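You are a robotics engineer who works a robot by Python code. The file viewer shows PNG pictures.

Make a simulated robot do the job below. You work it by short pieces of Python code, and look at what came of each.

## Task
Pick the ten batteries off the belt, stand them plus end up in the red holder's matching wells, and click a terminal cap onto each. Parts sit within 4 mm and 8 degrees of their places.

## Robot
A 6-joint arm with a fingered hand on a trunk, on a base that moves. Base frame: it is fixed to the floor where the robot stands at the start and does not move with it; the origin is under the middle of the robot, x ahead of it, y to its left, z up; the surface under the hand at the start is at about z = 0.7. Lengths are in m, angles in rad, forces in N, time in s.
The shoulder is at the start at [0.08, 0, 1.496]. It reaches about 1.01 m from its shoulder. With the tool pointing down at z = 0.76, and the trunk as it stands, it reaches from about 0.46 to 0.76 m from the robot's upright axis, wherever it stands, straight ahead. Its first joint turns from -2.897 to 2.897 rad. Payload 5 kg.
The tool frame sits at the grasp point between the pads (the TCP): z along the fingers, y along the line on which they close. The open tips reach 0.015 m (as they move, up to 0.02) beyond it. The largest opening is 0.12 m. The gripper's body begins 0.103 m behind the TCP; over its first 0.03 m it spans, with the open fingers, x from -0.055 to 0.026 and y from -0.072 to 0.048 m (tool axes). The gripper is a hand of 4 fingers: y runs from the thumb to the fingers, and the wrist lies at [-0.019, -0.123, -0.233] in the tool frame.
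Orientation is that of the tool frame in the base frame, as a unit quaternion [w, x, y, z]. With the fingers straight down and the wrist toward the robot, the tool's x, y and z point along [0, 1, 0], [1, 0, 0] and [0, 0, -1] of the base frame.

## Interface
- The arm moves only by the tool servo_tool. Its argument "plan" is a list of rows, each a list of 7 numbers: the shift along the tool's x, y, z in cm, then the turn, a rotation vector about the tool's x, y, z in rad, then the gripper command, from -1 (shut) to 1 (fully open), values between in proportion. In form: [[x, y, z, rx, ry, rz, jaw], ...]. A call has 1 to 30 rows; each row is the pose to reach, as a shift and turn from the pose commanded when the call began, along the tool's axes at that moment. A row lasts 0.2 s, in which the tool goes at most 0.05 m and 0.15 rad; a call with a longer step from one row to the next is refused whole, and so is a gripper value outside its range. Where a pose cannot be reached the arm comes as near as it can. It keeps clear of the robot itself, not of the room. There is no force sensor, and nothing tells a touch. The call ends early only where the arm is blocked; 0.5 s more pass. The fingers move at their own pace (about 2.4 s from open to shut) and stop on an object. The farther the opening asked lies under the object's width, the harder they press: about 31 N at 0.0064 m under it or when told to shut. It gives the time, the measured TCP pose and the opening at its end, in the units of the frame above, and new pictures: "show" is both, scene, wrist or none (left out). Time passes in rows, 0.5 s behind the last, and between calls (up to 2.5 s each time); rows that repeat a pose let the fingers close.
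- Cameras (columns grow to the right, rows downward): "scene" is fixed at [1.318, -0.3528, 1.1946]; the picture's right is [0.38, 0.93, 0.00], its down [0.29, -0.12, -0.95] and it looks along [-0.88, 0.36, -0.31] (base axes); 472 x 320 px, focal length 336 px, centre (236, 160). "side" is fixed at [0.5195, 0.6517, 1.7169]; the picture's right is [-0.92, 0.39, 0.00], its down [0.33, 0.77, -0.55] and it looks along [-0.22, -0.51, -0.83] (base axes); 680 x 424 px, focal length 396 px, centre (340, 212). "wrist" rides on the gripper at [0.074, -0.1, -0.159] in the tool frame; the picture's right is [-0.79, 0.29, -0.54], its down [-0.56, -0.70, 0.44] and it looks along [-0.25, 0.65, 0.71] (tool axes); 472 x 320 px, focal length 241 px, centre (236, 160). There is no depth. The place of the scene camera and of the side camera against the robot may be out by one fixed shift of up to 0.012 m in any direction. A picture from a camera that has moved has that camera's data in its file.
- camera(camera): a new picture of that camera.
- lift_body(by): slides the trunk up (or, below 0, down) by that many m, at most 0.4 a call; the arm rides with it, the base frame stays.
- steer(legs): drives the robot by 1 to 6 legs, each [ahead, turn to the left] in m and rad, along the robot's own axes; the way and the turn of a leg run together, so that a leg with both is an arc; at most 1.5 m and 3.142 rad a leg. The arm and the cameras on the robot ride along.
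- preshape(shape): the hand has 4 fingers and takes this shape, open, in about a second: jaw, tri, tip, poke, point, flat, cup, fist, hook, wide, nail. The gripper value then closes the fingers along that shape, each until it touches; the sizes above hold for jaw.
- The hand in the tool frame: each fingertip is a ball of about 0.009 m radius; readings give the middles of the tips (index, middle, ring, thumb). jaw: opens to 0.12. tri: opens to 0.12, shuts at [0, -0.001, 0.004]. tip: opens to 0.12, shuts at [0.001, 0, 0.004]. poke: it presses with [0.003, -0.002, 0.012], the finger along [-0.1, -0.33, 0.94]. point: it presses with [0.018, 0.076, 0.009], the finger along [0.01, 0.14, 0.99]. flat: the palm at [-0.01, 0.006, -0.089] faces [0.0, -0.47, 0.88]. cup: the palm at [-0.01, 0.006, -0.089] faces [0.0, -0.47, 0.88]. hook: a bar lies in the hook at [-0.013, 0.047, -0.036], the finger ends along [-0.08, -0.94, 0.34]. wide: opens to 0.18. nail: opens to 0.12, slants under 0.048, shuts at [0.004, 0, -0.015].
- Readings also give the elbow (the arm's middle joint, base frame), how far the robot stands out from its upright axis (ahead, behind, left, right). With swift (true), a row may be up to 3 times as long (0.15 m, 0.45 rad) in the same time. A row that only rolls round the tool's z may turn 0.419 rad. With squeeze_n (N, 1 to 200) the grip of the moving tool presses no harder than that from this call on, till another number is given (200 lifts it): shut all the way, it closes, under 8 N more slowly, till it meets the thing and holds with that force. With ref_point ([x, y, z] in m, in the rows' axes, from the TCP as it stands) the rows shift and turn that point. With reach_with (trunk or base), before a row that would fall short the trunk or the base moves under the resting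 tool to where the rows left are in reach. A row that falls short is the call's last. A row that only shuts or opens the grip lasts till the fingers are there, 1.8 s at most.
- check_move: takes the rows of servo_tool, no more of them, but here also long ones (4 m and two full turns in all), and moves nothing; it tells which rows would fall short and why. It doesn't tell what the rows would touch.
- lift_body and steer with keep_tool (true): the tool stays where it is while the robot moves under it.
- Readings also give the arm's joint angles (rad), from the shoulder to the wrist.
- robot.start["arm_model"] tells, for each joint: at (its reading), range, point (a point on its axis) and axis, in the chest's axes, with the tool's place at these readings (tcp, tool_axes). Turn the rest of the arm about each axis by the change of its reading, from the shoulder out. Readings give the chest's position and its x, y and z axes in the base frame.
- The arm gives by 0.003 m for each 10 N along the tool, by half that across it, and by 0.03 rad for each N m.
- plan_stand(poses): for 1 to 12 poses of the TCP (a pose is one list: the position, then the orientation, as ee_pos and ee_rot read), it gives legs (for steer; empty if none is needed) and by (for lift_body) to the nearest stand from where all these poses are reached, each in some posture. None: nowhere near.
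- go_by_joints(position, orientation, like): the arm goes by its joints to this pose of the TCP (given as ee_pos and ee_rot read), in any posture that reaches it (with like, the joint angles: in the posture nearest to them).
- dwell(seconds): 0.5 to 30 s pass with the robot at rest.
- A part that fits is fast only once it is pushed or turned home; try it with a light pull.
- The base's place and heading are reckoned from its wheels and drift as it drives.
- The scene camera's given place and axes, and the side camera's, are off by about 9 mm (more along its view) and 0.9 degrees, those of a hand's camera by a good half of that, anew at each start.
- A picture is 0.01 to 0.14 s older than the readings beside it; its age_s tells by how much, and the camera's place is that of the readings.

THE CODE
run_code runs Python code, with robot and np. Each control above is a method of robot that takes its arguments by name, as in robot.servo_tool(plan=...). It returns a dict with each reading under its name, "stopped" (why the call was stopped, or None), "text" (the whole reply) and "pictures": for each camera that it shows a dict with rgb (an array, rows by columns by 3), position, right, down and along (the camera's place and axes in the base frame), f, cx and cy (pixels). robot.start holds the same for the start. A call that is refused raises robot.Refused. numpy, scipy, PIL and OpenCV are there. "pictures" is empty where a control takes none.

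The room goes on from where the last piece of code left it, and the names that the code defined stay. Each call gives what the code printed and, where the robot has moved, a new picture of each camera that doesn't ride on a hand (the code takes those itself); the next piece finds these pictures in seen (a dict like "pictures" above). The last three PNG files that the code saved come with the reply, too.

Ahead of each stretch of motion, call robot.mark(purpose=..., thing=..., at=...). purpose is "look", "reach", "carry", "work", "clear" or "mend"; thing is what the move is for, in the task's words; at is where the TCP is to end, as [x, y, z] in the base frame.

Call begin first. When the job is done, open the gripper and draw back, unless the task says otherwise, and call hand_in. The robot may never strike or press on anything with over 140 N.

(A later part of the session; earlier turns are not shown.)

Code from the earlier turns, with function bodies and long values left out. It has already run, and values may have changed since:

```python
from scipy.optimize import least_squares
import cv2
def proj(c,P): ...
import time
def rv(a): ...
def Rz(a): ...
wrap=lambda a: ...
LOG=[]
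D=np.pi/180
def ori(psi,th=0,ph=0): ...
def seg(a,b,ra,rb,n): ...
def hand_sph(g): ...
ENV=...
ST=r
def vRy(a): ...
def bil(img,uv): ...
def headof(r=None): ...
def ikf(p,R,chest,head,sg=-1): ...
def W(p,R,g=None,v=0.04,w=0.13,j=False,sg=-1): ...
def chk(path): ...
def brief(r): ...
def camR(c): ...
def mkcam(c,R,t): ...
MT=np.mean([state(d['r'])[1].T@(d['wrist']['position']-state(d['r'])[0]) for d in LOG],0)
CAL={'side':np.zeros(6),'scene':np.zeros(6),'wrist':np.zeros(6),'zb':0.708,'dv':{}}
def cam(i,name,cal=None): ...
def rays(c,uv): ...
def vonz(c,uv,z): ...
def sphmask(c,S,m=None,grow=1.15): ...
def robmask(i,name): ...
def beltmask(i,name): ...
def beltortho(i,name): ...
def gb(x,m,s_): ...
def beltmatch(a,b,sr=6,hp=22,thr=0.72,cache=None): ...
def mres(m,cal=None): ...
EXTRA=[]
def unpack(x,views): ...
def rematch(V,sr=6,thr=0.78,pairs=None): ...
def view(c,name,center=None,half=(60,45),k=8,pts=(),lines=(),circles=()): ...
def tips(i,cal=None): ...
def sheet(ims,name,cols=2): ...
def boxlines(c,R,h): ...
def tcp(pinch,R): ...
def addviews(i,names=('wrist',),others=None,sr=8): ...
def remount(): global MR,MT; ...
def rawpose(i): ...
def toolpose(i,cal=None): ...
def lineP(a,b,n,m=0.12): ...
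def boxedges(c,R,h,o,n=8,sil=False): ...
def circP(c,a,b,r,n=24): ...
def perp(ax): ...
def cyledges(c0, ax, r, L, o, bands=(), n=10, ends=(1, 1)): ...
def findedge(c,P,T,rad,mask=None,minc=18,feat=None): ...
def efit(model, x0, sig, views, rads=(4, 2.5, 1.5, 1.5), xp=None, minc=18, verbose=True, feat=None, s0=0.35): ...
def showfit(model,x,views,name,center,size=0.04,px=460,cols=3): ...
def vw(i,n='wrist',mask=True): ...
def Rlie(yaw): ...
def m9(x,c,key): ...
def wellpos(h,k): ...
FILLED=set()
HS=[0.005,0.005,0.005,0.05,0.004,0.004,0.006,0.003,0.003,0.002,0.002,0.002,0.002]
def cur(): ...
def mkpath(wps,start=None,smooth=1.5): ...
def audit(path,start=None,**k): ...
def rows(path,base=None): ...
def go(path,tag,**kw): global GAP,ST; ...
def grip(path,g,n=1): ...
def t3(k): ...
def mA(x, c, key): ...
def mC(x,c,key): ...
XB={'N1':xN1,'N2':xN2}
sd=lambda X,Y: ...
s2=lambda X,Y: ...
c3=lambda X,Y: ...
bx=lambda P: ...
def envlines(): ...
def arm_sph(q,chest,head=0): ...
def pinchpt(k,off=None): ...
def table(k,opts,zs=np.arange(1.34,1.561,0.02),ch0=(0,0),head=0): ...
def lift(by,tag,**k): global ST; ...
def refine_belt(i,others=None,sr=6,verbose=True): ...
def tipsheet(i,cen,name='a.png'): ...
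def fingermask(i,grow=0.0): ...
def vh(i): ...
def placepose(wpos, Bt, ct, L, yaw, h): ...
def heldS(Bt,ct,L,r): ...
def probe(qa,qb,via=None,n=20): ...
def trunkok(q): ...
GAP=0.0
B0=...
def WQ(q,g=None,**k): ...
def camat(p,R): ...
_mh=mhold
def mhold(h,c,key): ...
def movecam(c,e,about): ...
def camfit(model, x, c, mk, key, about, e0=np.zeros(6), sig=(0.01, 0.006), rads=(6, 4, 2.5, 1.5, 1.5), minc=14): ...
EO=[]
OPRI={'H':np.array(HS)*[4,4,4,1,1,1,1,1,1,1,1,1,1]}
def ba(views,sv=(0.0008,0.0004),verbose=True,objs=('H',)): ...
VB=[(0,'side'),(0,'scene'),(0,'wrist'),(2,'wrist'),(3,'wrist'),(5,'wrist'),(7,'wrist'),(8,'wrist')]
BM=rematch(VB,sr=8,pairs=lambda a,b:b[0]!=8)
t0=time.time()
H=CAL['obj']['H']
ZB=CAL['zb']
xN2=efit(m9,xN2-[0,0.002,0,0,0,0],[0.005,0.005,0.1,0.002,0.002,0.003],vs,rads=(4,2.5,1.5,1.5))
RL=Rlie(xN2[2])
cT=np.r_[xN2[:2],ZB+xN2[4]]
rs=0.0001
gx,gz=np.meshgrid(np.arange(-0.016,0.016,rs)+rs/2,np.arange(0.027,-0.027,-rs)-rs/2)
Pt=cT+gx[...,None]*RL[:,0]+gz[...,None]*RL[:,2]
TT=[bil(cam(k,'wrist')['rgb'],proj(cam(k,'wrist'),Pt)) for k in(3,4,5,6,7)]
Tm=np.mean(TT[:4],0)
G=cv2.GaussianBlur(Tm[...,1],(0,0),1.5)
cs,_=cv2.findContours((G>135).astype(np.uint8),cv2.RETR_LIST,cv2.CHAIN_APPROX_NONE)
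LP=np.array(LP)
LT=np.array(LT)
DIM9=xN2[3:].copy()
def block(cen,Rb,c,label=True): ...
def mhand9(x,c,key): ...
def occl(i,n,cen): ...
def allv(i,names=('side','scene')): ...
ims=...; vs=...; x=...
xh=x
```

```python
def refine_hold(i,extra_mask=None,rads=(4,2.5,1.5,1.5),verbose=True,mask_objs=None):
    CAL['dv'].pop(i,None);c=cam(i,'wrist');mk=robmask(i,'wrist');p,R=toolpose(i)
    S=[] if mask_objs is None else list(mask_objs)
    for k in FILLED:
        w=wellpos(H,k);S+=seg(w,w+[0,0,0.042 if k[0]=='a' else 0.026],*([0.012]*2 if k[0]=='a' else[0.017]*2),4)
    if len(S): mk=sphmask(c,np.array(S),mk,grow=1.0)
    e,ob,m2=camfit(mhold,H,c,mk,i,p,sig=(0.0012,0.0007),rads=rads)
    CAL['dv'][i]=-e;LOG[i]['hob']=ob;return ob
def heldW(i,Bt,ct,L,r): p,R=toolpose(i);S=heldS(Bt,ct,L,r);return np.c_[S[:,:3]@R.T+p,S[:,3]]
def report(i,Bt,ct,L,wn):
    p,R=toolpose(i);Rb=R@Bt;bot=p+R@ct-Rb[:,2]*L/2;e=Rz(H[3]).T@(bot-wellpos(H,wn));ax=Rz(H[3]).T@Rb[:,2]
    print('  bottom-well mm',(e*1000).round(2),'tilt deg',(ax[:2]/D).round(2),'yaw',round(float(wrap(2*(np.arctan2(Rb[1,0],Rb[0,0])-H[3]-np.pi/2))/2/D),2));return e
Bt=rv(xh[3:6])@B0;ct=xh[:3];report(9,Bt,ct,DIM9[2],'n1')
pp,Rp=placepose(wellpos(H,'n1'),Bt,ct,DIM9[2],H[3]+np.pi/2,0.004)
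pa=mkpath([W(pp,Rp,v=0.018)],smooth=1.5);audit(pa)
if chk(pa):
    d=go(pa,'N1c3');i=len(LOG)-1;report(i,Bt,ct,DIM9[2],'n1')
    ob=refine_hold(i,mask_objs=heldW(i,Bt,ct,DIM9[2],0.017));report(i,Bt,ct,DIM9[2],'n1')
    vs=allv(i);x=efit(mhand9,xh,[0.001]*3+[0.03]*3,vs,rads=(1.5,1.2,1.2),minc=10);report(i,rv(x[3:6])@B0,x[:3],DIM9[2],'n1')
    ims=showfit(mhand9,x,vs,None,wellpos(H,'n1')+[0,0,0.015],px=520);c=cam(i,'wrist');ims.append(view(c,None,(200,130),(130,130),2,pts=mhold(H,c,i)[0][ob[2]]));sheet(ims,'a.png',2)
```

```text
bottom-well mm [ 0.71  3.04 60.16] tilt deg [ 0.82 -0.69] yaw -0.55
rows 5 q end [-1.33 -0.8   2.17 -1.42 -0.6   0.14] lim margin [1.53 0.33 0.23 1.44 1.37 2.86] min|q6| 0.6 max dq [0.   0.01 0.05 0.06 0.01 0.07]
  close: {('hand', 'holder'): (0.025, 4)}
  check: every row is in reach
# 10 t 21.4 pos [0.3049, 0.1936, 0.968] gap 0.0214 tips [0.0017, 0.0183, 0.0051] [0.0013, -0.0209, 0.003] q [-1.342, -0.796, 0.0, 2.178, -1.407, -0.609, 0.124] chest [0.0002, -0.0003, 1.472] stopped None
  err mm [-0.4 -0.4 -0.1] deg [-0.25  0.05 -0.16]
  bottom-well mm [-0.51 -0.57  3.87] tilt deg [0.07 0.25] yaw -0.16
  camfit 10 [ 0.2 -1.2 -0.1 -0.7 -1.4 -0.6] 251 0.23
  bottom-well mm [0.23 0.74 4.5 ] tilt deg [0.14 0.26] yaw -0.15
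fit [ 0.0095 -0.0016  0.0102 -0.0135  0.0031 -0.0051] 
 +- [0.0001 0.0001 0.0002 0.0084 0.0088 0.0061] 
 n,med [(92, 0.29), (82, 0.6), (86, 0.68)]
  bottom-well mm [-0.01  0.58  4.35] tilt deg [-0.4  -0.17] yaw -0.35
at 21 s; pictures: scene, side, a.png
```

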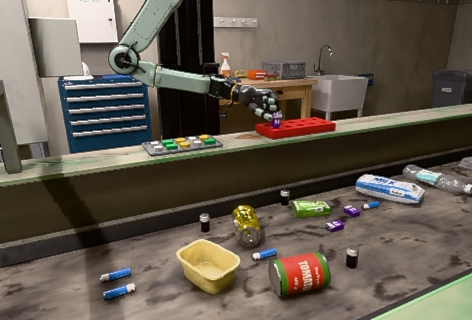

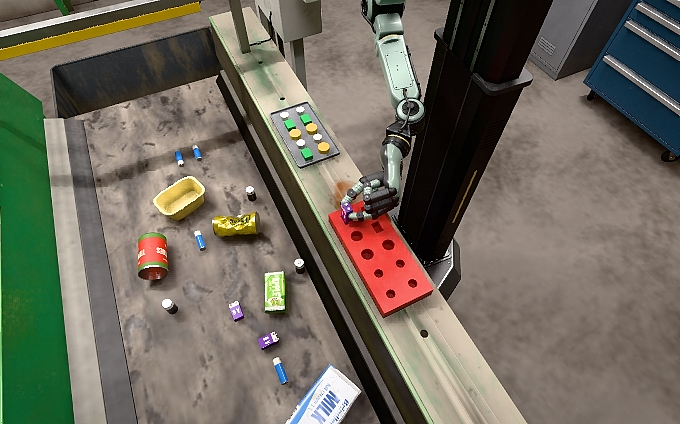

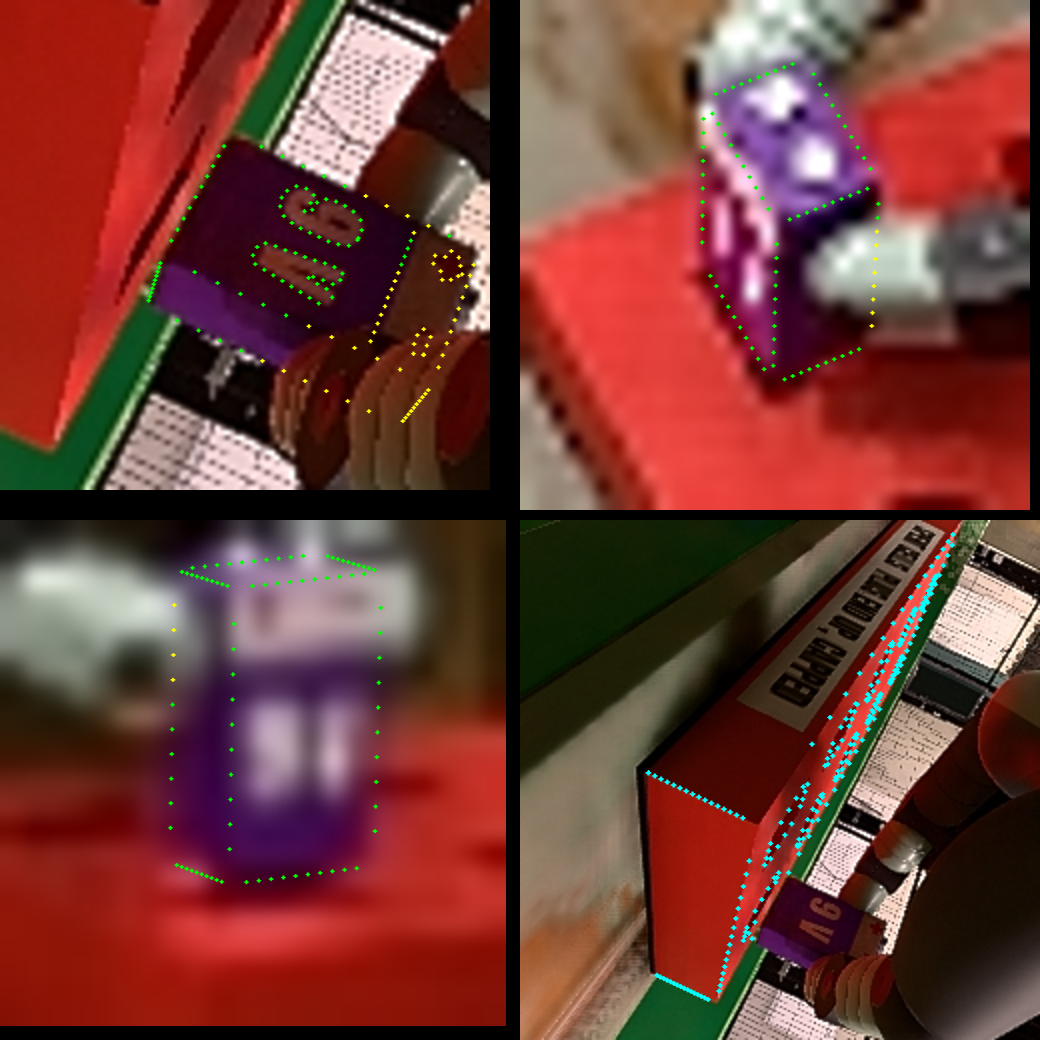

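```python
PAD=[0.0275]
def mhold(h,c,key):
    if c['f']>300: return _mh(h,c,key)
    h2=np.array(h);h2[6]=h[13] if len(h)>13 else PAD[0];P,T,K=_mh(h2,c,key);o=c['position'];v=o-P;el=v[:,2]/np.linalg.norm(v,axis=1)
    K=K.copy();K[192:]&=el[192:]>0.17
    return P,T,K
def mpad(x,c,key): return mhold(np.r_[H,x[0]],c,key)
x=efit(mpad,[0.029],[0.003],[vw(9)],rads=(3,2,1.5));PAD[0]=x[0]
i=10;ob=refine_hold(i,mask_objs=heldW(i,Bt,ct,DIM9[2],0.017),rads=(2.5,1.5,1.5));report(i,Bt,ct,DIM9[2],'n1');print(efit.sd)
def mshift(x,c,key):
    p,R=toolpose(key);return block(p+R@ct+x,R@Bt,c)
for k in(9,10):
    for n in(1,2):
        vs=allv(k)[n:n+1];x=efit(mshift,np.zeros(3),[0.002,0.002,1e-5] if n==1 else[1e-5,0.002,0.002],vs,rads=(1.5,1.2,1.2),minc=10,verbose=False);print(k,n,(x*1000).round(2))
c=cam(i,'wrist');view(c,'a.png',(200,130),(130,130),4,pts=mhold(H,c,i)[0][ob[2]])
```

```text
fit [0.0304] 
 +- [0.0001] 
 n,med [(267, 0.09)]
  camfit 10 [-0.5 -1.5 -1.6  0.  -0.9 -0.6] 121 0.16
  bottom-well mm [-0.51  0.32  4.49] tilt deg [0.15 0.21] yaw -0.06
[0.0004 0.0008 0.0007 0.0002 0.0001 0.0001]
9 1 [-0.13  0.02  0.  ]
9 2 [-0.   -0.2  -0.38]
10 1 [ 0.17 -0.26  0.  ]
10 2 [-0.    0.25  1.27]
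at 21 s; pictures: a.png
```

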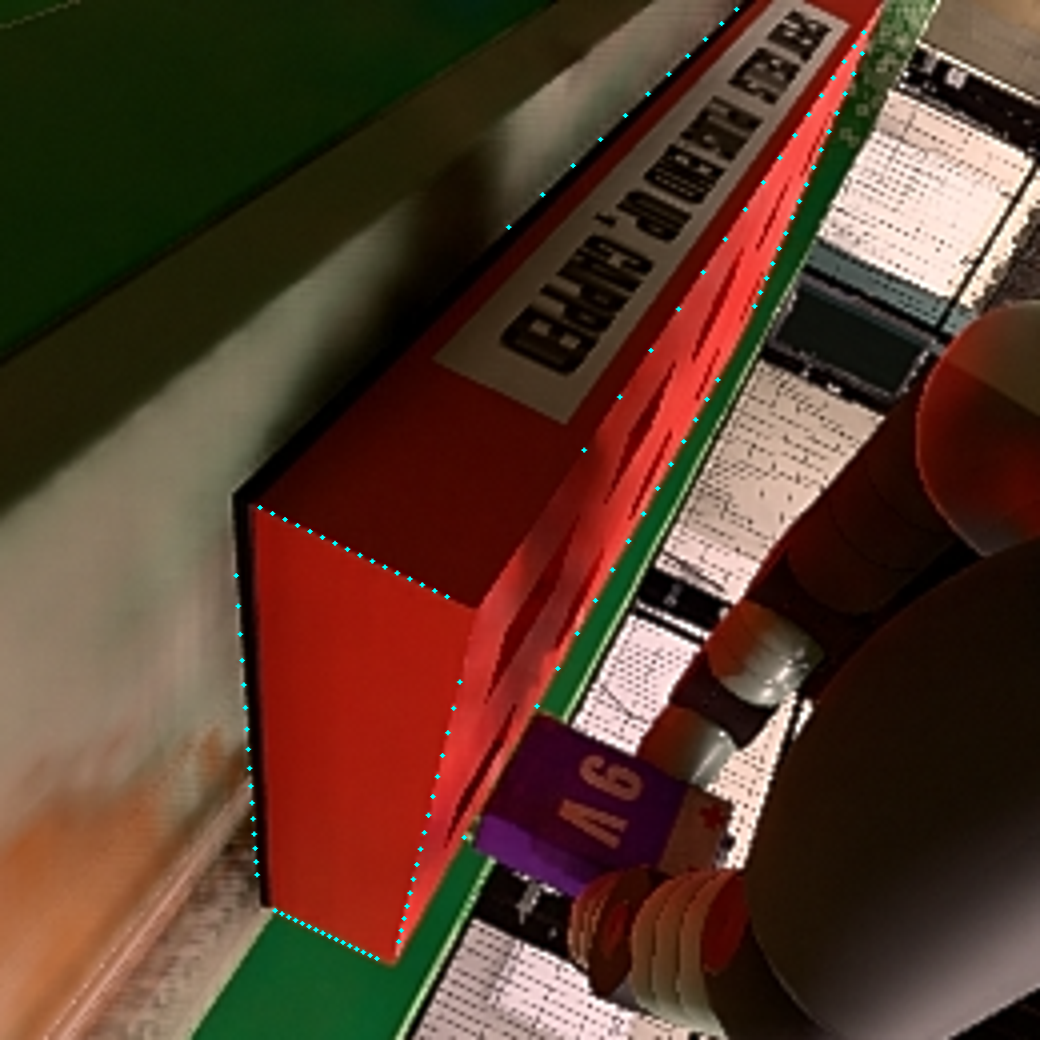

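```python
pp,Rp=placepose(wellpos(H,'n1'),Bt,ct,DIM9[2],H[3]+np.pi/2,0.002)
pa=mkpath([W(pp,Rp,v=0.004),W(pp-[0,0,0.023],Rp,v=0.007)],smooth=1);audit(pa)
if chk(pa):
    d=go(pa,'N1in');i=len(LOG)-1;report(i,Bt,ct,DIM9[2],'n1')
    vs=allv(i);sheet(showfit(mhand9,xh,vs,None,wellpos(H,'n1')+[0,0,0.008],px=520),'a.png',3)
```

```text
rows 5 q end [-1.33 -0.77  2.09 -1.51 -0.59  0.25] lim margin [1.53 0.36 0.4  1.35 1.41 2.76] min|q6| 0.59 max dq [0.01 0.01 0.02 0.03 0.01 0.03]
  close: {('hand', 'ledge'): (0.03, 4), ('hand', 'holder'): (0.0, 4)}
  check: every row is in reach
# 11 t 22.8 pos [0.3045, 0.1938, 0.9434] gap 0.0223 tips [0.0035, 0.0183, 0.0052] [0.0013, -0.0209, 0.003] q [-1.306, -0.777, 0.0, 2.096, -1.506, -0.559, 0.232] chest [0.0001, -0.0007, 1.472] stopped None
  err mm [ 0.1 -0.7  0. ] deg [-0.29  0.03  0.3 ]
  bottom-well mm [  0.    -0.79 -20.97] tilt deg [0.05 0.29] yaw 0.3
at 23 s; pictures: scene, side, a.png
```

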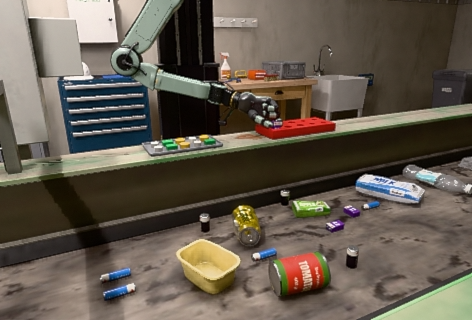

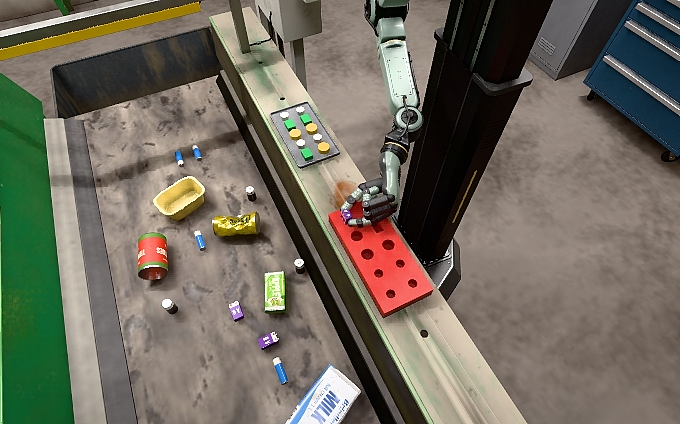

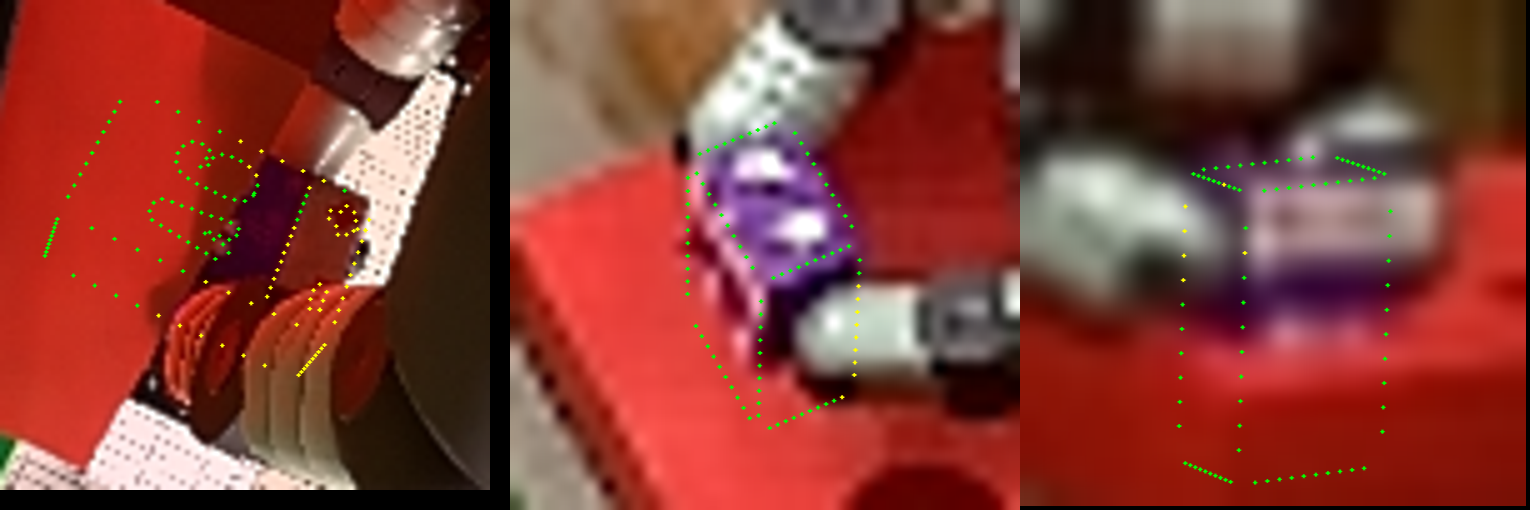

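```python
def refit_all(keys):
    for k in keys:
        vs=[vw(0,'side',False),vw(0,'scene',False)];x=XB[k].copy();x[1]-=0.002
        m,sg={'A':(mA,[0.005,0.005,0.1]+[1e-6]*3),'C':(mC,[0.005,0.005]+[1e-6]*3),'N':(m9,[0.005,0.005,0.1]+[1e-6]*3)}[k[0]]
        if k[0]=='N': x[3:]=DIM9
        XB[k]=efit(m,x,sg,vs,rads=(2,1.5,1.5),verbose=False);print(k,XB[k])
refit_all(['A1','A2','A3','A4','C1','C2','C3','N3'])
ENV.update({'ledge':('b',[0.297,0,0.6],[0.083,2,0.301],H[3]),'holder':('b',[H[0],H[1],H[2]-0.015],[0.06,0.135,0.015],H[3]),'tray':('b',[0.306,-0.131,0.905],[0.06,0.118,0.014],H[3])});YAW=H[3]
def fill(wn,top):
    FILLED.add(wn);w=wellpos(H,wn);ENV.pop('bat_'+wn,None)
    if wn[0]=='n': ENV['bat_'+wn]=('b',w+[0,0,top/2],[0.0088,0.0132,top/2],H[3])
    else: r_=0.009 if wn[0]=='a' else 0.013;ENV['bat_'+wn]=('c',w-[0,0,0.01],w+[0,0,top-r_*0.6],r_)
for k in XB:
    x=XB[k]
    if k=='N1': continue
    if k[0]=='C': ENV[k]=('c',[x[0],x[1],ZB],[x[0],x[1],ZB+0.04],0.013)
    else: b=np.array([np.cos(x[2]),np.sin(x[2]),0])*(0.024 if k[0]=='A' else 0.012);c_=np.array([x[0],x[1],ZB+0.009]);ENV[k]=('c',c_-b,c_+b,0.009 if k[0]=='A' else 0.013)
def pinchpt(k,off=None):
    x=XB[k]
    if k[0]=='C': return np.array([x[0],x[1],ZB+(off or 0.038)])
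    b=np.array([np.cos(x[2]),np.sin(x[2]),0]);return np.array([x[0],x[1],ZB+(0.0102 if k[0]=='N' else 0.0098)])+b*(off if off is not None else 0.0125 if k[0]=='N' else 0.009)
def release(g,n=1):
    global GAP
    p,R=cur()[:2];GAP=g;return [(p,R,g)]*n
def run2(pa,n,tag,m1,m2,**kw):
    # one path, two marks
    robot.mark(**m1,at=[float(a) for a in pa[n-1][0]]);go(pa[:n],tag+'0',**kw)
    robot.mark(**m2);return go(pa[n:],tag)
fill('n1',0.022)
Rg=ori(XB['N2'][2]/D+90+0.5,28,-1.5);pg=tcp(pinchpt('N2'),Rg);p,R,ch,q=cur()
pa=release(0.034)+mkpath([W(p+[0,0,0.05],R,v=0.025)],smooth=1)
pb=mkpath([WQ([-1.05,-0.38,2.2,-0.9,-0.75,-0.4],0.044),WQ([-0.42,0.1,1.65,0.0,-0.9,-0.2]),W(pg+[0,0,0.1],Rg,j=True),W(pg+[0,0,0.035],Rg,v=0.03)],start=(pa[-1][0],R,ch,q),smooth=2)
Q,_=audit(pa+pb,skip=('N2',));print(np.c_[Q[1:].round(2),np.array([a[0] for a in pa+pb]).round(3)]);chk(pa+pb)
```

```text
A1 [ 0.6798 -0.3709  1.6282  0.0088  0.0611  0.0458]
A2 [ 0.6201 -0.3741 -1.5412  0.0088  0.0611  0.0458]
A3 [ 0.679  -0.0299 -1.5129  0.0088  0.0611  0.0458]
A4 [ 0.572   0.4036 -1.5311  0.0088  0.0611  0.0458]
C1 [ 0.4963 -0.1256  0.0119  0.0479  0.0343]
C2 [0.4385 0.167  0.0119 0.0479 0.0343]
C3 [0.7878 0.147  0.0119 0.0479 0.0343]
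N3 [0.578  0.3238 3.2218 0.0253 0.017  0.0444]
rows 28 q end [-0.16  0.23  1.03  0.62 -0.59 -0.16] lim margin [1.55 0.34 0.31 1.36 1.12 2.63] min|q6| 0.56 max dq [0.07 0.11 0.11 0.11 0.07 0.11]
  close: {('hand', 'ledge'): (0.031, 0), ('hand', 'holder'): (0.002, 0), ('hand', 'bat_n1'): (0.003, 0)}
[[-1.31  -0.78   2.09  -1.51  -0.56   0.23   0.305  0.194  0.944]
 [-1.31  -0.79   2.14  -1.46  -0.57   0.18   0.305  0.194  0.956]
 [-1.31  -0.81   2.22  -1.37  -0.58   0.07   0.305  0.194  0.981]
 [-1.31  -0.82   2.26  -1.32  -0.58   0.01   0.305  0.194  0.994]
 [-1.29  -0.79   2.25  -1.29  -0.59  -0.02   0.313  0.2    0.995]
 [-1.23  -0.7    2.24  -1.2   -0.62  -0.11   0.335  0.216  1.001]
 [-1.17  -0.59   2.23  -1.09  -0.66  -0.21   0.366  0.238  1.01 ]
 [-1.1   -0.48   2.22  -0.99  -0.71  -0.31   0.397  0.257  1.023]
 [-1.04  -0.39   2.19  -0.89  -0.74  -0.37   0.425  0.27   1.025]
 [-0.98  -0.33   2.14  -0.8   -0.77  -0.38   0.447  0.274  1.009]
 [-0.91  -0.28   2.08  -0.71  -0.78  -0.36   0.465  0.273  0.985]
 [-0.85  -0.23   2.03  -0.61  -0.8   -0.34   0.483  0.273  0.963]
 [-0.78  -0.18   1.97  -0.52  -0.81  -0.32   0.502  0.271  0.943]
 [-0.72  -0.13   1.91  -0.43  -0.83  -0.29   0.52   0.269  0.927]
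 [-0.65  -0.08   1.85  -0.33  -0.85  -0.27   0.539  0.267  0.913]
 [-0.59  -0.03   1.8   -0.24  -0.86  -0.25   0.559  0.263  0.902]
 [-0.52   0.02   1.74  -0.14  -0.88  -0.23   0.579  0.258  0.894]
 [-0.46   0.07   1.68  -0.05  -0.89  -0.21   0.598  0.252  0.889]
 [-0.4    0.1    1.63   0.03  -0.89  -0.18   0.611  0.246  0.879]
 [-0.36   0.12   1.57   0.12  -0.87  -0.14   0.616  0.24   0.864]
 [-0.31   0.13   1.51   0.19  -0.85  -0.11   0.619  0.234  0.85 ]
 [-0.27   0.14   1.46   0.27  -0.83  -0.07   0.623  0.227  0.839]
 [-0.23   0.15   1.4    0.35  -0.81  -0.04   0.627  0.219  0.828]
 [-0.19   0.16   1.35   0.42  -0.79  -0.01   0.631  0.211  0.819]
 [-0.16   0.17   1.27   0.48  -0.75  -0.01   0.634  0.205  0.803]
 [-0.16   0.2    1.16   0.54  -0.68  -0.07   0.635  0.203  0.778]
 [-0.16   0.22   1.06   0.6   -0.62  -0.13   0.635  0.203  0.757]
 [-0.16   0.23   1.03   0.62  -0.59  -0.16   0.635  0.203  0.749]]
  check: every row is in reach
at 23 s; pictures: scene, side
```

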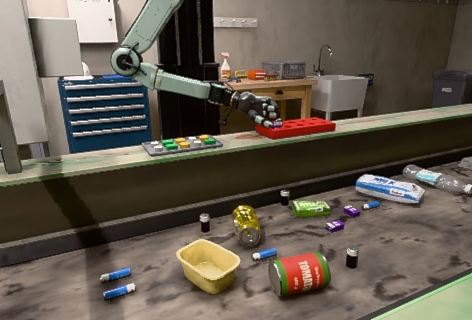

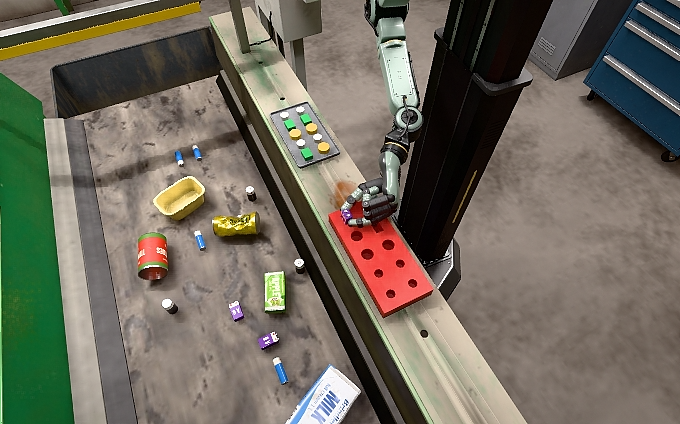

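```python
L3=lambda p:[round(float(a),4) for a in p]
robot.mark(purpose='clear',thing='9 V battery',at=L3(pa[-1][0]));go(pa,'N1out');i=len(LOG)-1
ob=refine_hold(i);
def mstand9(x,c,key):
    Rb=rv([x[3],x[4],0])@Rz(x[5]);top=np.array(x[:3]);P,T,K=block(top-Rb[:,2]*DIM9[2]/2,Rb,c);return P,T,K&(P[:,2]>H[2]+0.001)
w=wellpos(H,'n1');vs=[vh(i),vw(i,'side'),vw(i,'scene')]
xs=efit(mstand9,[w[0],w[1],w[2]+0.019,0,0,H[3]+np.pi/2],[0.001,0.001,0.004,0.03,0.03,0.03],vs,rads=(4,2.5,1.5,1.2),minc=10);print((xs[:3]-w)*1000)
showfit(mstand9,xs,vs,'a.png',w+[0,0,0.01],px=500)
robot.mark(purpose='reach',thing='9 V battery',at=L3(pg));go(pb,'N2a');i=len(LOG)-1;refine_belt(i,VB[:7])
vs=[vw(i)];x=efit(m9,XB['N2'],[0.002,0.002,0.05]+[1e-6]*3,vs,rads=(2.5,1.5,1.5));print(XB['N2'])
t=tips(i);view(cam(i,'wrist'),'b.png',None,k=2,pts=m9(x,cam(i,'wrist'),i)[0],circles=[(a,0.009) for a in t])
```

```text
# 12 t 24.9 pos [0.3053, 0.1942, 0.9924] gap 0.0326 tips [0.0007, 0.0261, 0.0054] [-0.0004, -0.028, 0.0043] q [-1.311, -0.817, 0.0, 2.257, -1.316, -0.581, 0.01] chest [0.0002, -0.0002, 1.472] stopped None
  err mm [-0.1  0.1 -0.4] deg [0.05 0.11 0.06]
  camfit 12 [-0.1 -1.7 -0.2  0.4 -0.7 -0.2] 172 0.12
fit [ 0.3127  0.1942  0.9543 -0.0155 -0.0259  1.6205] 
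 +- [0.0002 0.0002 0.0001 0.005  0.0076 0.0091] 
 n,med [(106, 0.28), (37, 0.38), (55, 0.37)]
[-0.0337  0.7888 23.7646]
# 13 t 30.3 pos [0.6376, 0.2008, 0.7499] gap 0.042 tips [0.0002, 0.0315, 0.0045] [0.0007, -0.0318, 0.0038] q [-0.15, 0.23, 0.0, 1.03, 0.625, -0.585, -0.166] chest [0.0002, -0.0002, 1.472] stopped None
  err mm [ 3.1 -2.6  1.5] deg [ 0.15 -0.59 -0.34]
  belt refine 13 549 [-0.22  0.21 -0.12  0.07  0.44 -0.19]
fit [ 0.6335  0.2184 -1.5044  0.0253  0.017   0.0444] 
 +- [0.0001 0.0001 0.0104 0.     0.     0.    ] 
 n,med [(29, 0.06)]
[ 0.6333  0.2185 -1.5048  0.0253  0.017   0.0444]
at 30 s; pictures: scene, side, a.png, b.png
```

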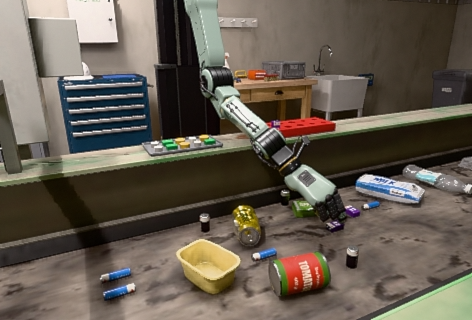

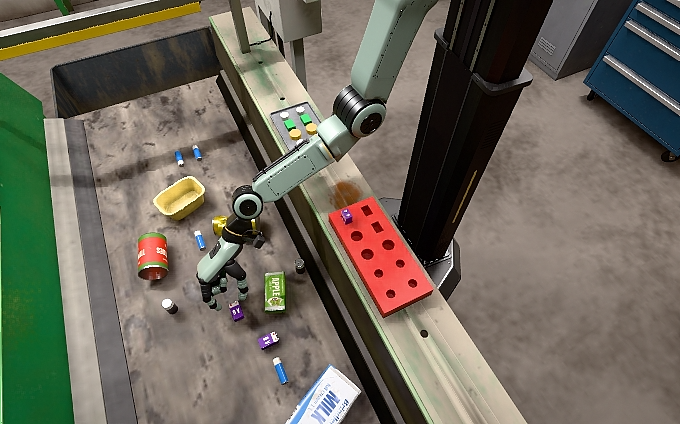

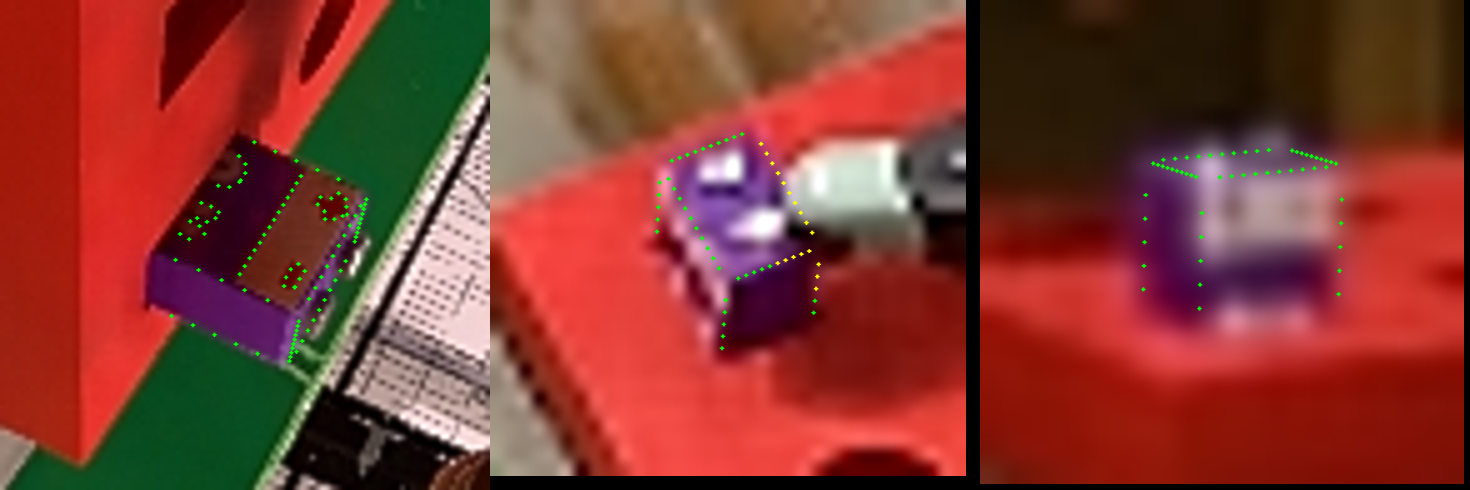

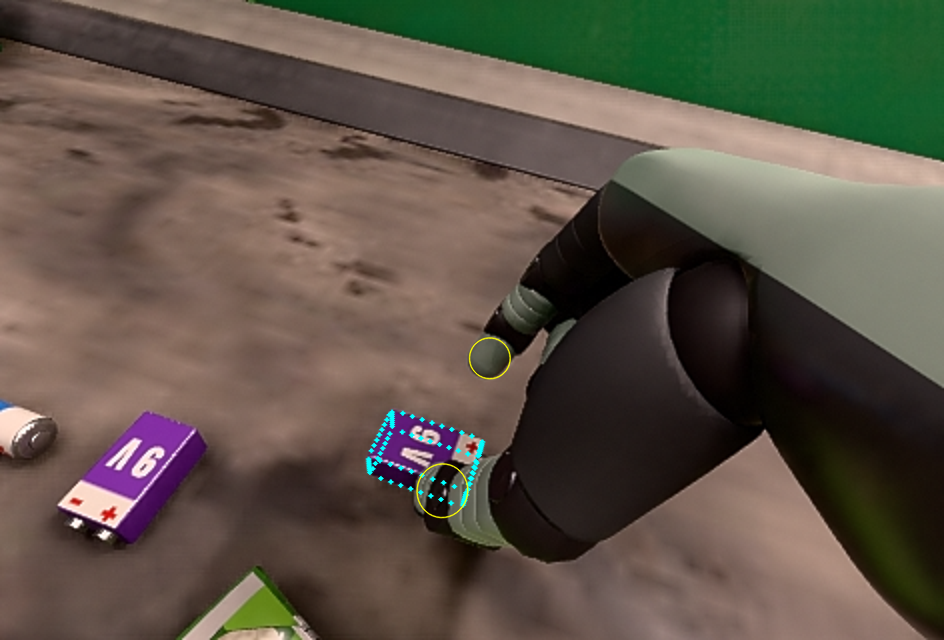

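```python
def enh(c,lo,hi):
    c=dict(c);g=c['rgb'][...,0].astype(np.float32);g=np.clip((g-lo)/(hi-lo),0,1)*255;c['rgb']=np.repeat(g[...,None],3,2).astype(np.uint8);return c
ims=[]
def ring(w,r_,dz): return np.array([w+[r_*np.cos(t),r_*np.sin(t),-dz] for t in np.linspace(0,2*np.pi,40)])
w=wellpos(H,'c3');c=enh(cam(8,'wrist'),20,110)
ims.append(view(c,None,w,(36,36),7));ims.append(view(c,None,w,(36,36),7,lines=[ring(w,H[10],0.020),ring(w,H[10],0.025)]))
side_avg=dict(cam(0,'side'));side_avg['rgb']=np.mean([LOG[k]['side']['rgb'] for k in(0,1,2,3,4,5,6,7)],0);c=enh(side_avg,70,150)
for k in('c3','c2'):
    w=wellpos(H,k);ims.append(view(c,None,w,(10,10),25,lines=[ring(w,H[10],0.020),ring(w,H[10],0.025)]))
w=wellpos(H,'n2');c=enh(cam(9,'wrist'),10,120);ims.append(view(c,None,w,(36,36),7))
sheet(ims,'a.png',3)
```

```text
at 30 s; pictures: a.png
```

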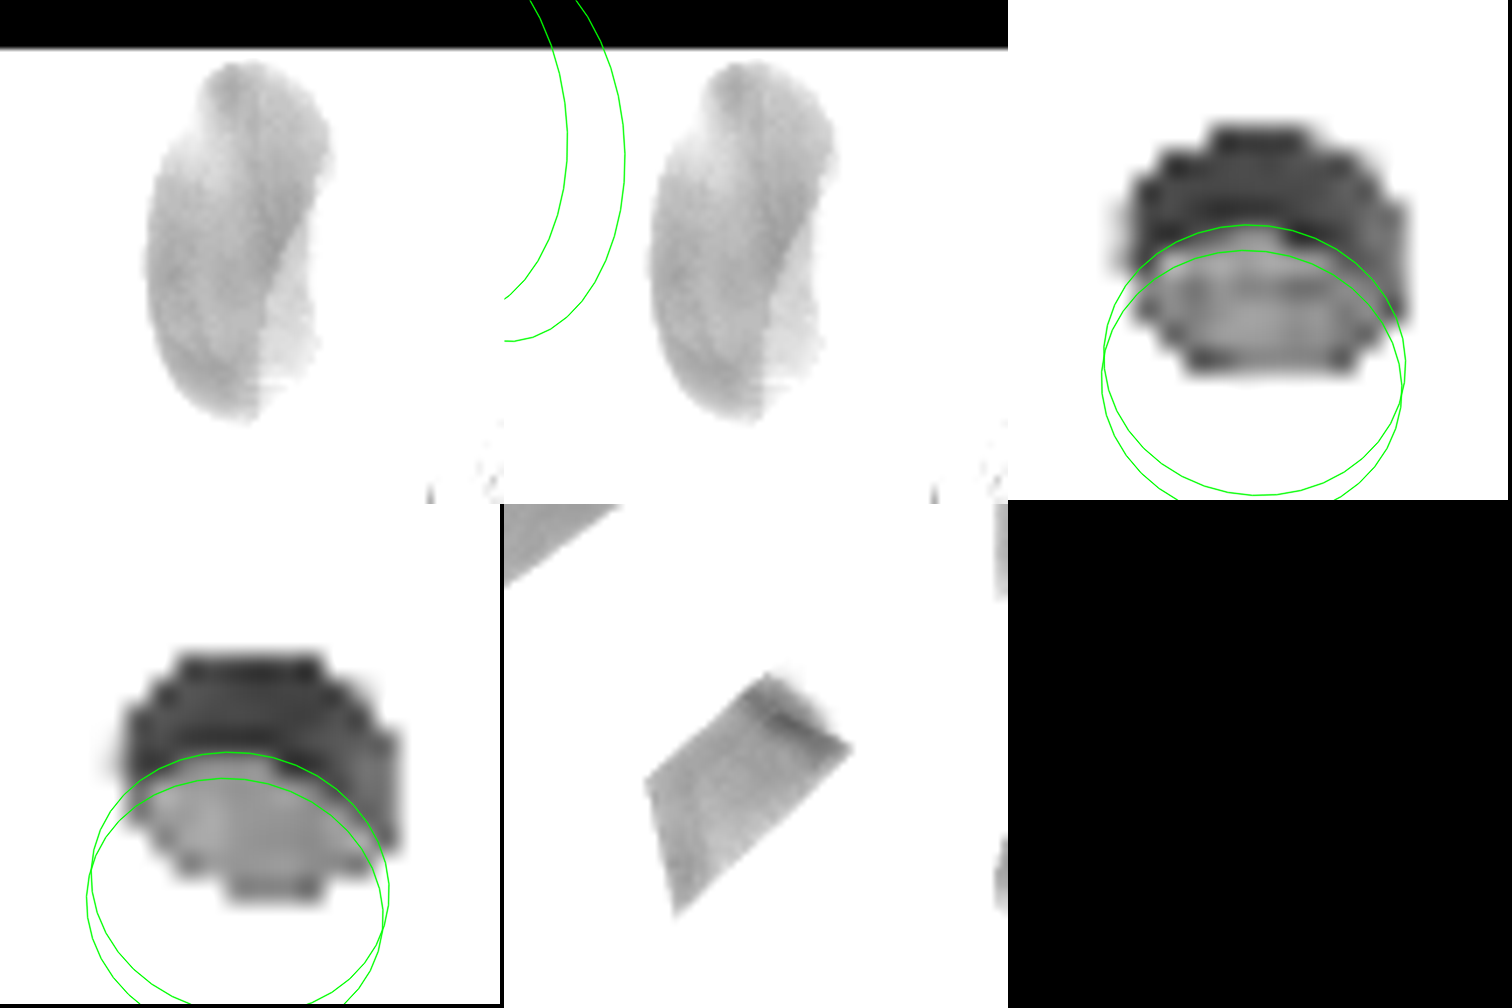

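```python
def pinch(k,Rg,pin,sq=20,v=0.016):
    pg=tcp(pin,Rg);pa=mkpath([W(pg+[0,0,0.01],Rg,v=v),W(pg,Rg,v=0.008)],smooth=1);audit(pa,skip=(k,));pa=grip(grip(pa,GAP),0)
    assert chk(pa);d=go(pa,k+'grip',squeeze_n=sq);ENV.pop(k,None);return len(LOG)-1
def inhand9(i,x0,names=('side','scene'),sig=(0.002,0.05),show='a.png',rads=(2.5,1.5,1.2)):
    vs=allv(i,names);sg=[sig[0]]*3+[sig[1]]*3
    x=efit(mhand9,x0,sg,vs[:1],rads=rads,minc=10,verbose=False);x=efit(mhand9,x,sg,vs,rads=(1.5,1.2),minc=10,xp=x0)
    p,R=toolpose(i)
    if show: showfit(mhand9,x,vs,show,p+R@x[:3],px=480)
    return x
x=XB['N2'];i=pinch('N2',Rg,pinchpt('N2'));refine_belt(i,VB[:7])
p,R=toolpose(i);B0=R.T@Rlie(x[2]);c0=R.T@(np.r_[x[:2],ZB+DIM9[1]/2]-p);print(c0)
xh=inhand9(i,np.r_[c0,0,0,0],names=('side',));Bt=rv(xh[3:6])@B0;ct=xh[:3]
pp,Rp=placepose(wellpos(H,'n2'),Bt,ct,DIM9[2],H[3]+np.pi/2,0.04);p,R,ch,q=cur();print(ikf(pp,Rp,ch,0))
pa=mkpath([W(p+[0,0,0.025],R,v=0.02),W(p+[-0.01,0.01,0.12],R),WQ([-0.45,0.1,1.85,0.1,-1.05,-0.3]),WQ([-1.1,-0.3,2.25,-0.6,-0.95,-0.45]),W(pp,Rp,j=True,v=0.035)],smooth=2)
Q,_=audit(pa,held=heldS(Bt,ct,DIM9[2],0.013));ok=chk(pa);print(np.c_[Q[1:].round(2),np.array([a[0] for a in pa]).round(3)])
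```

```text
rows 4 q end [-0.15  0.29  0.82  0.78 -0.48 -0.35] lim margin [2.71 1.39 0.78 2.08 1.44 2.66] min|q6| 0.48 max dq [0.   0.02 0.08 0.05 0.04 0.06]
  close: {('arm', 'ledge'): (0.023, 3)}
  check: every row is in reach
# 14 t 33.1 pos [0.6338, 0.204, 0.7149] gap 0.0181 tips [0.0023, 0.0157, 0.0044] [0.0019, -0.0238, 0.0043] q [-0.155, 0.29, 0.0, 0.834, 0.752, -0.496, -0.318] chest [-0.0031, -0.0005, 1.4707] stopped None
  err mm [-1.2  0.7  2.1] deg [-0.08  0.36  0.2 ]
  belt refine 14 557 [-0.31 -0.4  -0.45  0.33 -0.27 -0.  ]
[0.0097 0.0004 0.013 ]
fit [ 0.012  -0.0017  0.0109  0.0698  0.1156 -0.0146] 
 +- [0.0001 0.0002 0.0003 0.0098 0.0144 0.0117] 
 n,med [(91, 0.53), (78, 0.51)]
[-1.9473 -0.8941  2.3459 -1.3224 -1.1069  0.252 ]
rows 26 q end [-1.95 -0.89  2.35 -1.32 -1.11  0.25] lim margin [0.92 0.26 0.22 1.54 0.9  2.57] min|q6| 0.5 max dq [0.16 0.12 0.17 0.15 0.11 0.14]
  close: {('hand', 'holder'): (0.011, 22), ('hand', 'bat_n1'): (0.028, 22), ('arm', 'ledge'): (0.026, 0)}
  check: every row is in reach
[[-0.15   0.29   0.86   0.73  -0.51  -0.29   0.634  0.204  0.721]
 [-0.16   0.25   0.97   0.65  -0.57  -0.2    0.633  0.205  0.739]
 [-0.16   0.21   1.13   0.55  -0.66  -0.07   0.631  0.207  0.77 ]
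 [-0.17   0.17   1.3    0.47  -0.77   0.03   0.627  0.211  0.808]
 [-0.2    0.15   1.42   0.41  -0.85   0.06   0.623  0.219  0.838]
 [-0.23   0.14   1.49   0.36  -0.89   0.03   0.619  0.23   0.857]
 [-0.27   0.13   1.56   0.32  -0.92  -0.03   0.615  0.241  0.874]
 [-0.31   0.12   1.62   0.27  -0.95  -0.09   0.61   0.251  0.892]
 [-0.35   0.12   1.69   0.22  -0.98  -0.15   0.604  0.261  0.912]
 [-0.39   0.11   1.76   0.17  -1.01  -0.21   0.598  0.27   0.933]
 [-0.44   0.1    1.83   0.11  -1.03  -0.27   0.588  0.28   0.952]
 [-0.51   0.06   1.89   0.03  -1.04  -0.31   0.567  0.291  0.961]
 [-0.6    0.01   1.95  -0.06  -1.03  -0.34   0.537  0.302  0.961]
 [-0.69  -0.05   2.    -0.16  -1.01  -0.36   0.508  0.31   0.964]
 [-0.78  -0.11   2.06  -0.26  -1.    -0.38   0.479  0.315  0.971]
 [-0.87  -0.16   2.11  -0.36  -0.98  -0.4    0.452  0.318  0.981]
 [-0.96  -0.22   2.17  -0.45  -0.97  -0.42   0.427  0.319  0.994]
 [-1.05  -0.27   2.22  -0.55  -0.96  -0.43   0.402  0.317  1.008]
 [-1.14  -0.33   2.25  -0.63  -0.96  -0.41   0.375  0.312  1.01 ]
 [-1.23  -0.4    2.27  -0.71  -0.97  -0.34   0.347  0.3    0.999]
 [-1.33  -0.47   2.28  -0.8   -0.99  -0.26   0.319  0.283  0.988]
 [-1.45  -0.56   2.29  -0.91  -1.01  -0.15   0.293  0.262  0.982]
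 [-1.6   -0.66   2.31  -1.04  -1.02  -0.03   0.272  0.236  0.982]
 [-1.76  -0.78   2.33  -1.18  -1.05   0.11   0.259  0.21   0.991]
 [-1.9   -0.87   2.34  -1.29  -1.09   0.22   0.254  0.195  1.003]
 [-1.95  -0.89   2.35  -1.32  -1.11   0.25   0.253  0.19   1.008]]
at 33 s; pictures: scene, side, a.png
```

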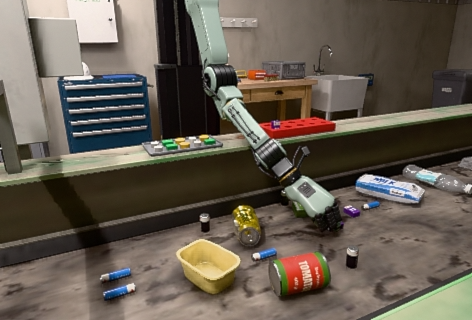

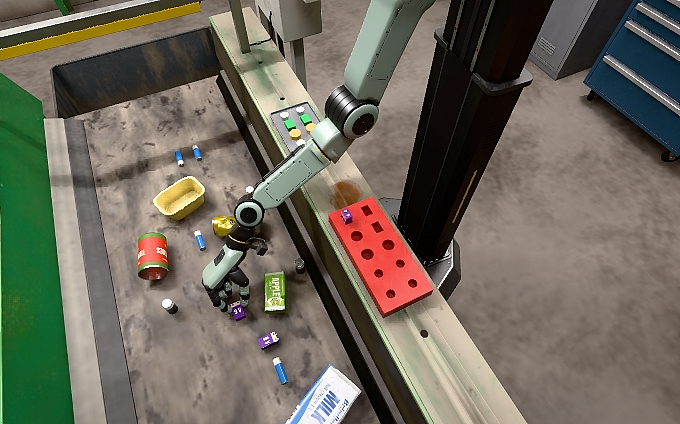

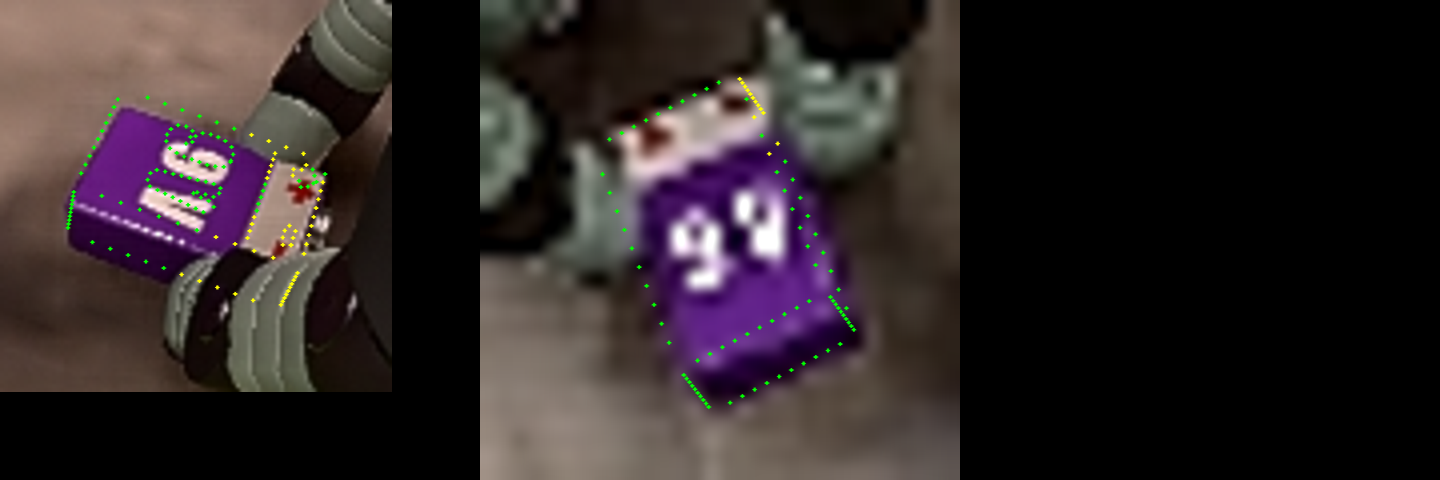

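```python
print(ST['text'])
robot.mark(purpose='carry',thing='9 V battery',at=L3(pp-[0,0,0.06]))
pa=mkpath([W(p+[0,0,0.025],R,v=0.018),W(p+[-0.01,0.01,0.12],R)],smooth=1.5);go(pa,'N2lift');i=len(LOG)-1;refine_belt(i,VB[:7])
xh=inhand9(i,np.r_[c0+[0,-0.002,0],0,0,0],names=('side','scene'),rads=(4,2.5,1.5,1.2))
```

```text
time_s: 33.1
ee_pos: [0.6338, 0.204, 0.7149]
ee_rot: [-0.171, 0.657, 0.714, 0.171]
finger_gap: 0.0181
shape: tip
fingertips: [[0.0023, 0.0157, 0.0044], [-0.0105, -0.0051, -0.0612], [-0.0333, -0.0083, -0.0709], [0.0019, -0.0238, 0.0043]]
joint angles: [-0.155, 0.29, 0.0, 0.834, 0.752, -0.496, -0.318]
elbow: [0.2318, 0.019, 1.0919]
joints allow a turn about the tool's z of: [0.0, 0.0]
trunk travel left (down, up): [-0.75, 0.09]
robot x, y, heading: [0.0014, 0.0027, -0.001]
stands out: [0.688, 0.296, 0.338, 0.338]
chest position: [-0.0031, -0.0005, 1.4707]
chest axes: [[1.0, 0.0001, 0.0007], [-0.0001, 1.0, 0.0002], [-0.0007, -0.0002, 1.0]]
# 15 t 34.8 pos [0.6238, 0.2143, 0.8335] gap 0.0187 tips [0.0031, 0.0161, 0.0051] [0.0007, -0.0227, 0.0044] q [-0.182, 0.136, 0.0, 1.415, 0.422, -0.84, 0.099] chest [0.0016, 0.0001, 1.4708] stopped None
  err mm [-0.2  0.1 -2.1] deg [-0.14 -0.18 -0.06]
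  belt refine 15 461 [ 0.18 -0.17 -0.4  -0.38 -0.39 -0.22]
fit [ 0.0102 -0.0039  0.0132  0.0018 -0.023  -0.0646] 
 +- [0.0001 0.0001 0.0002 0.0069 0.0094 0.0067] 
 n,med [(105, 0.18), (72, 0.23), (42, 0.67)]
at 35 s; pictures: scene, side, a.png
```

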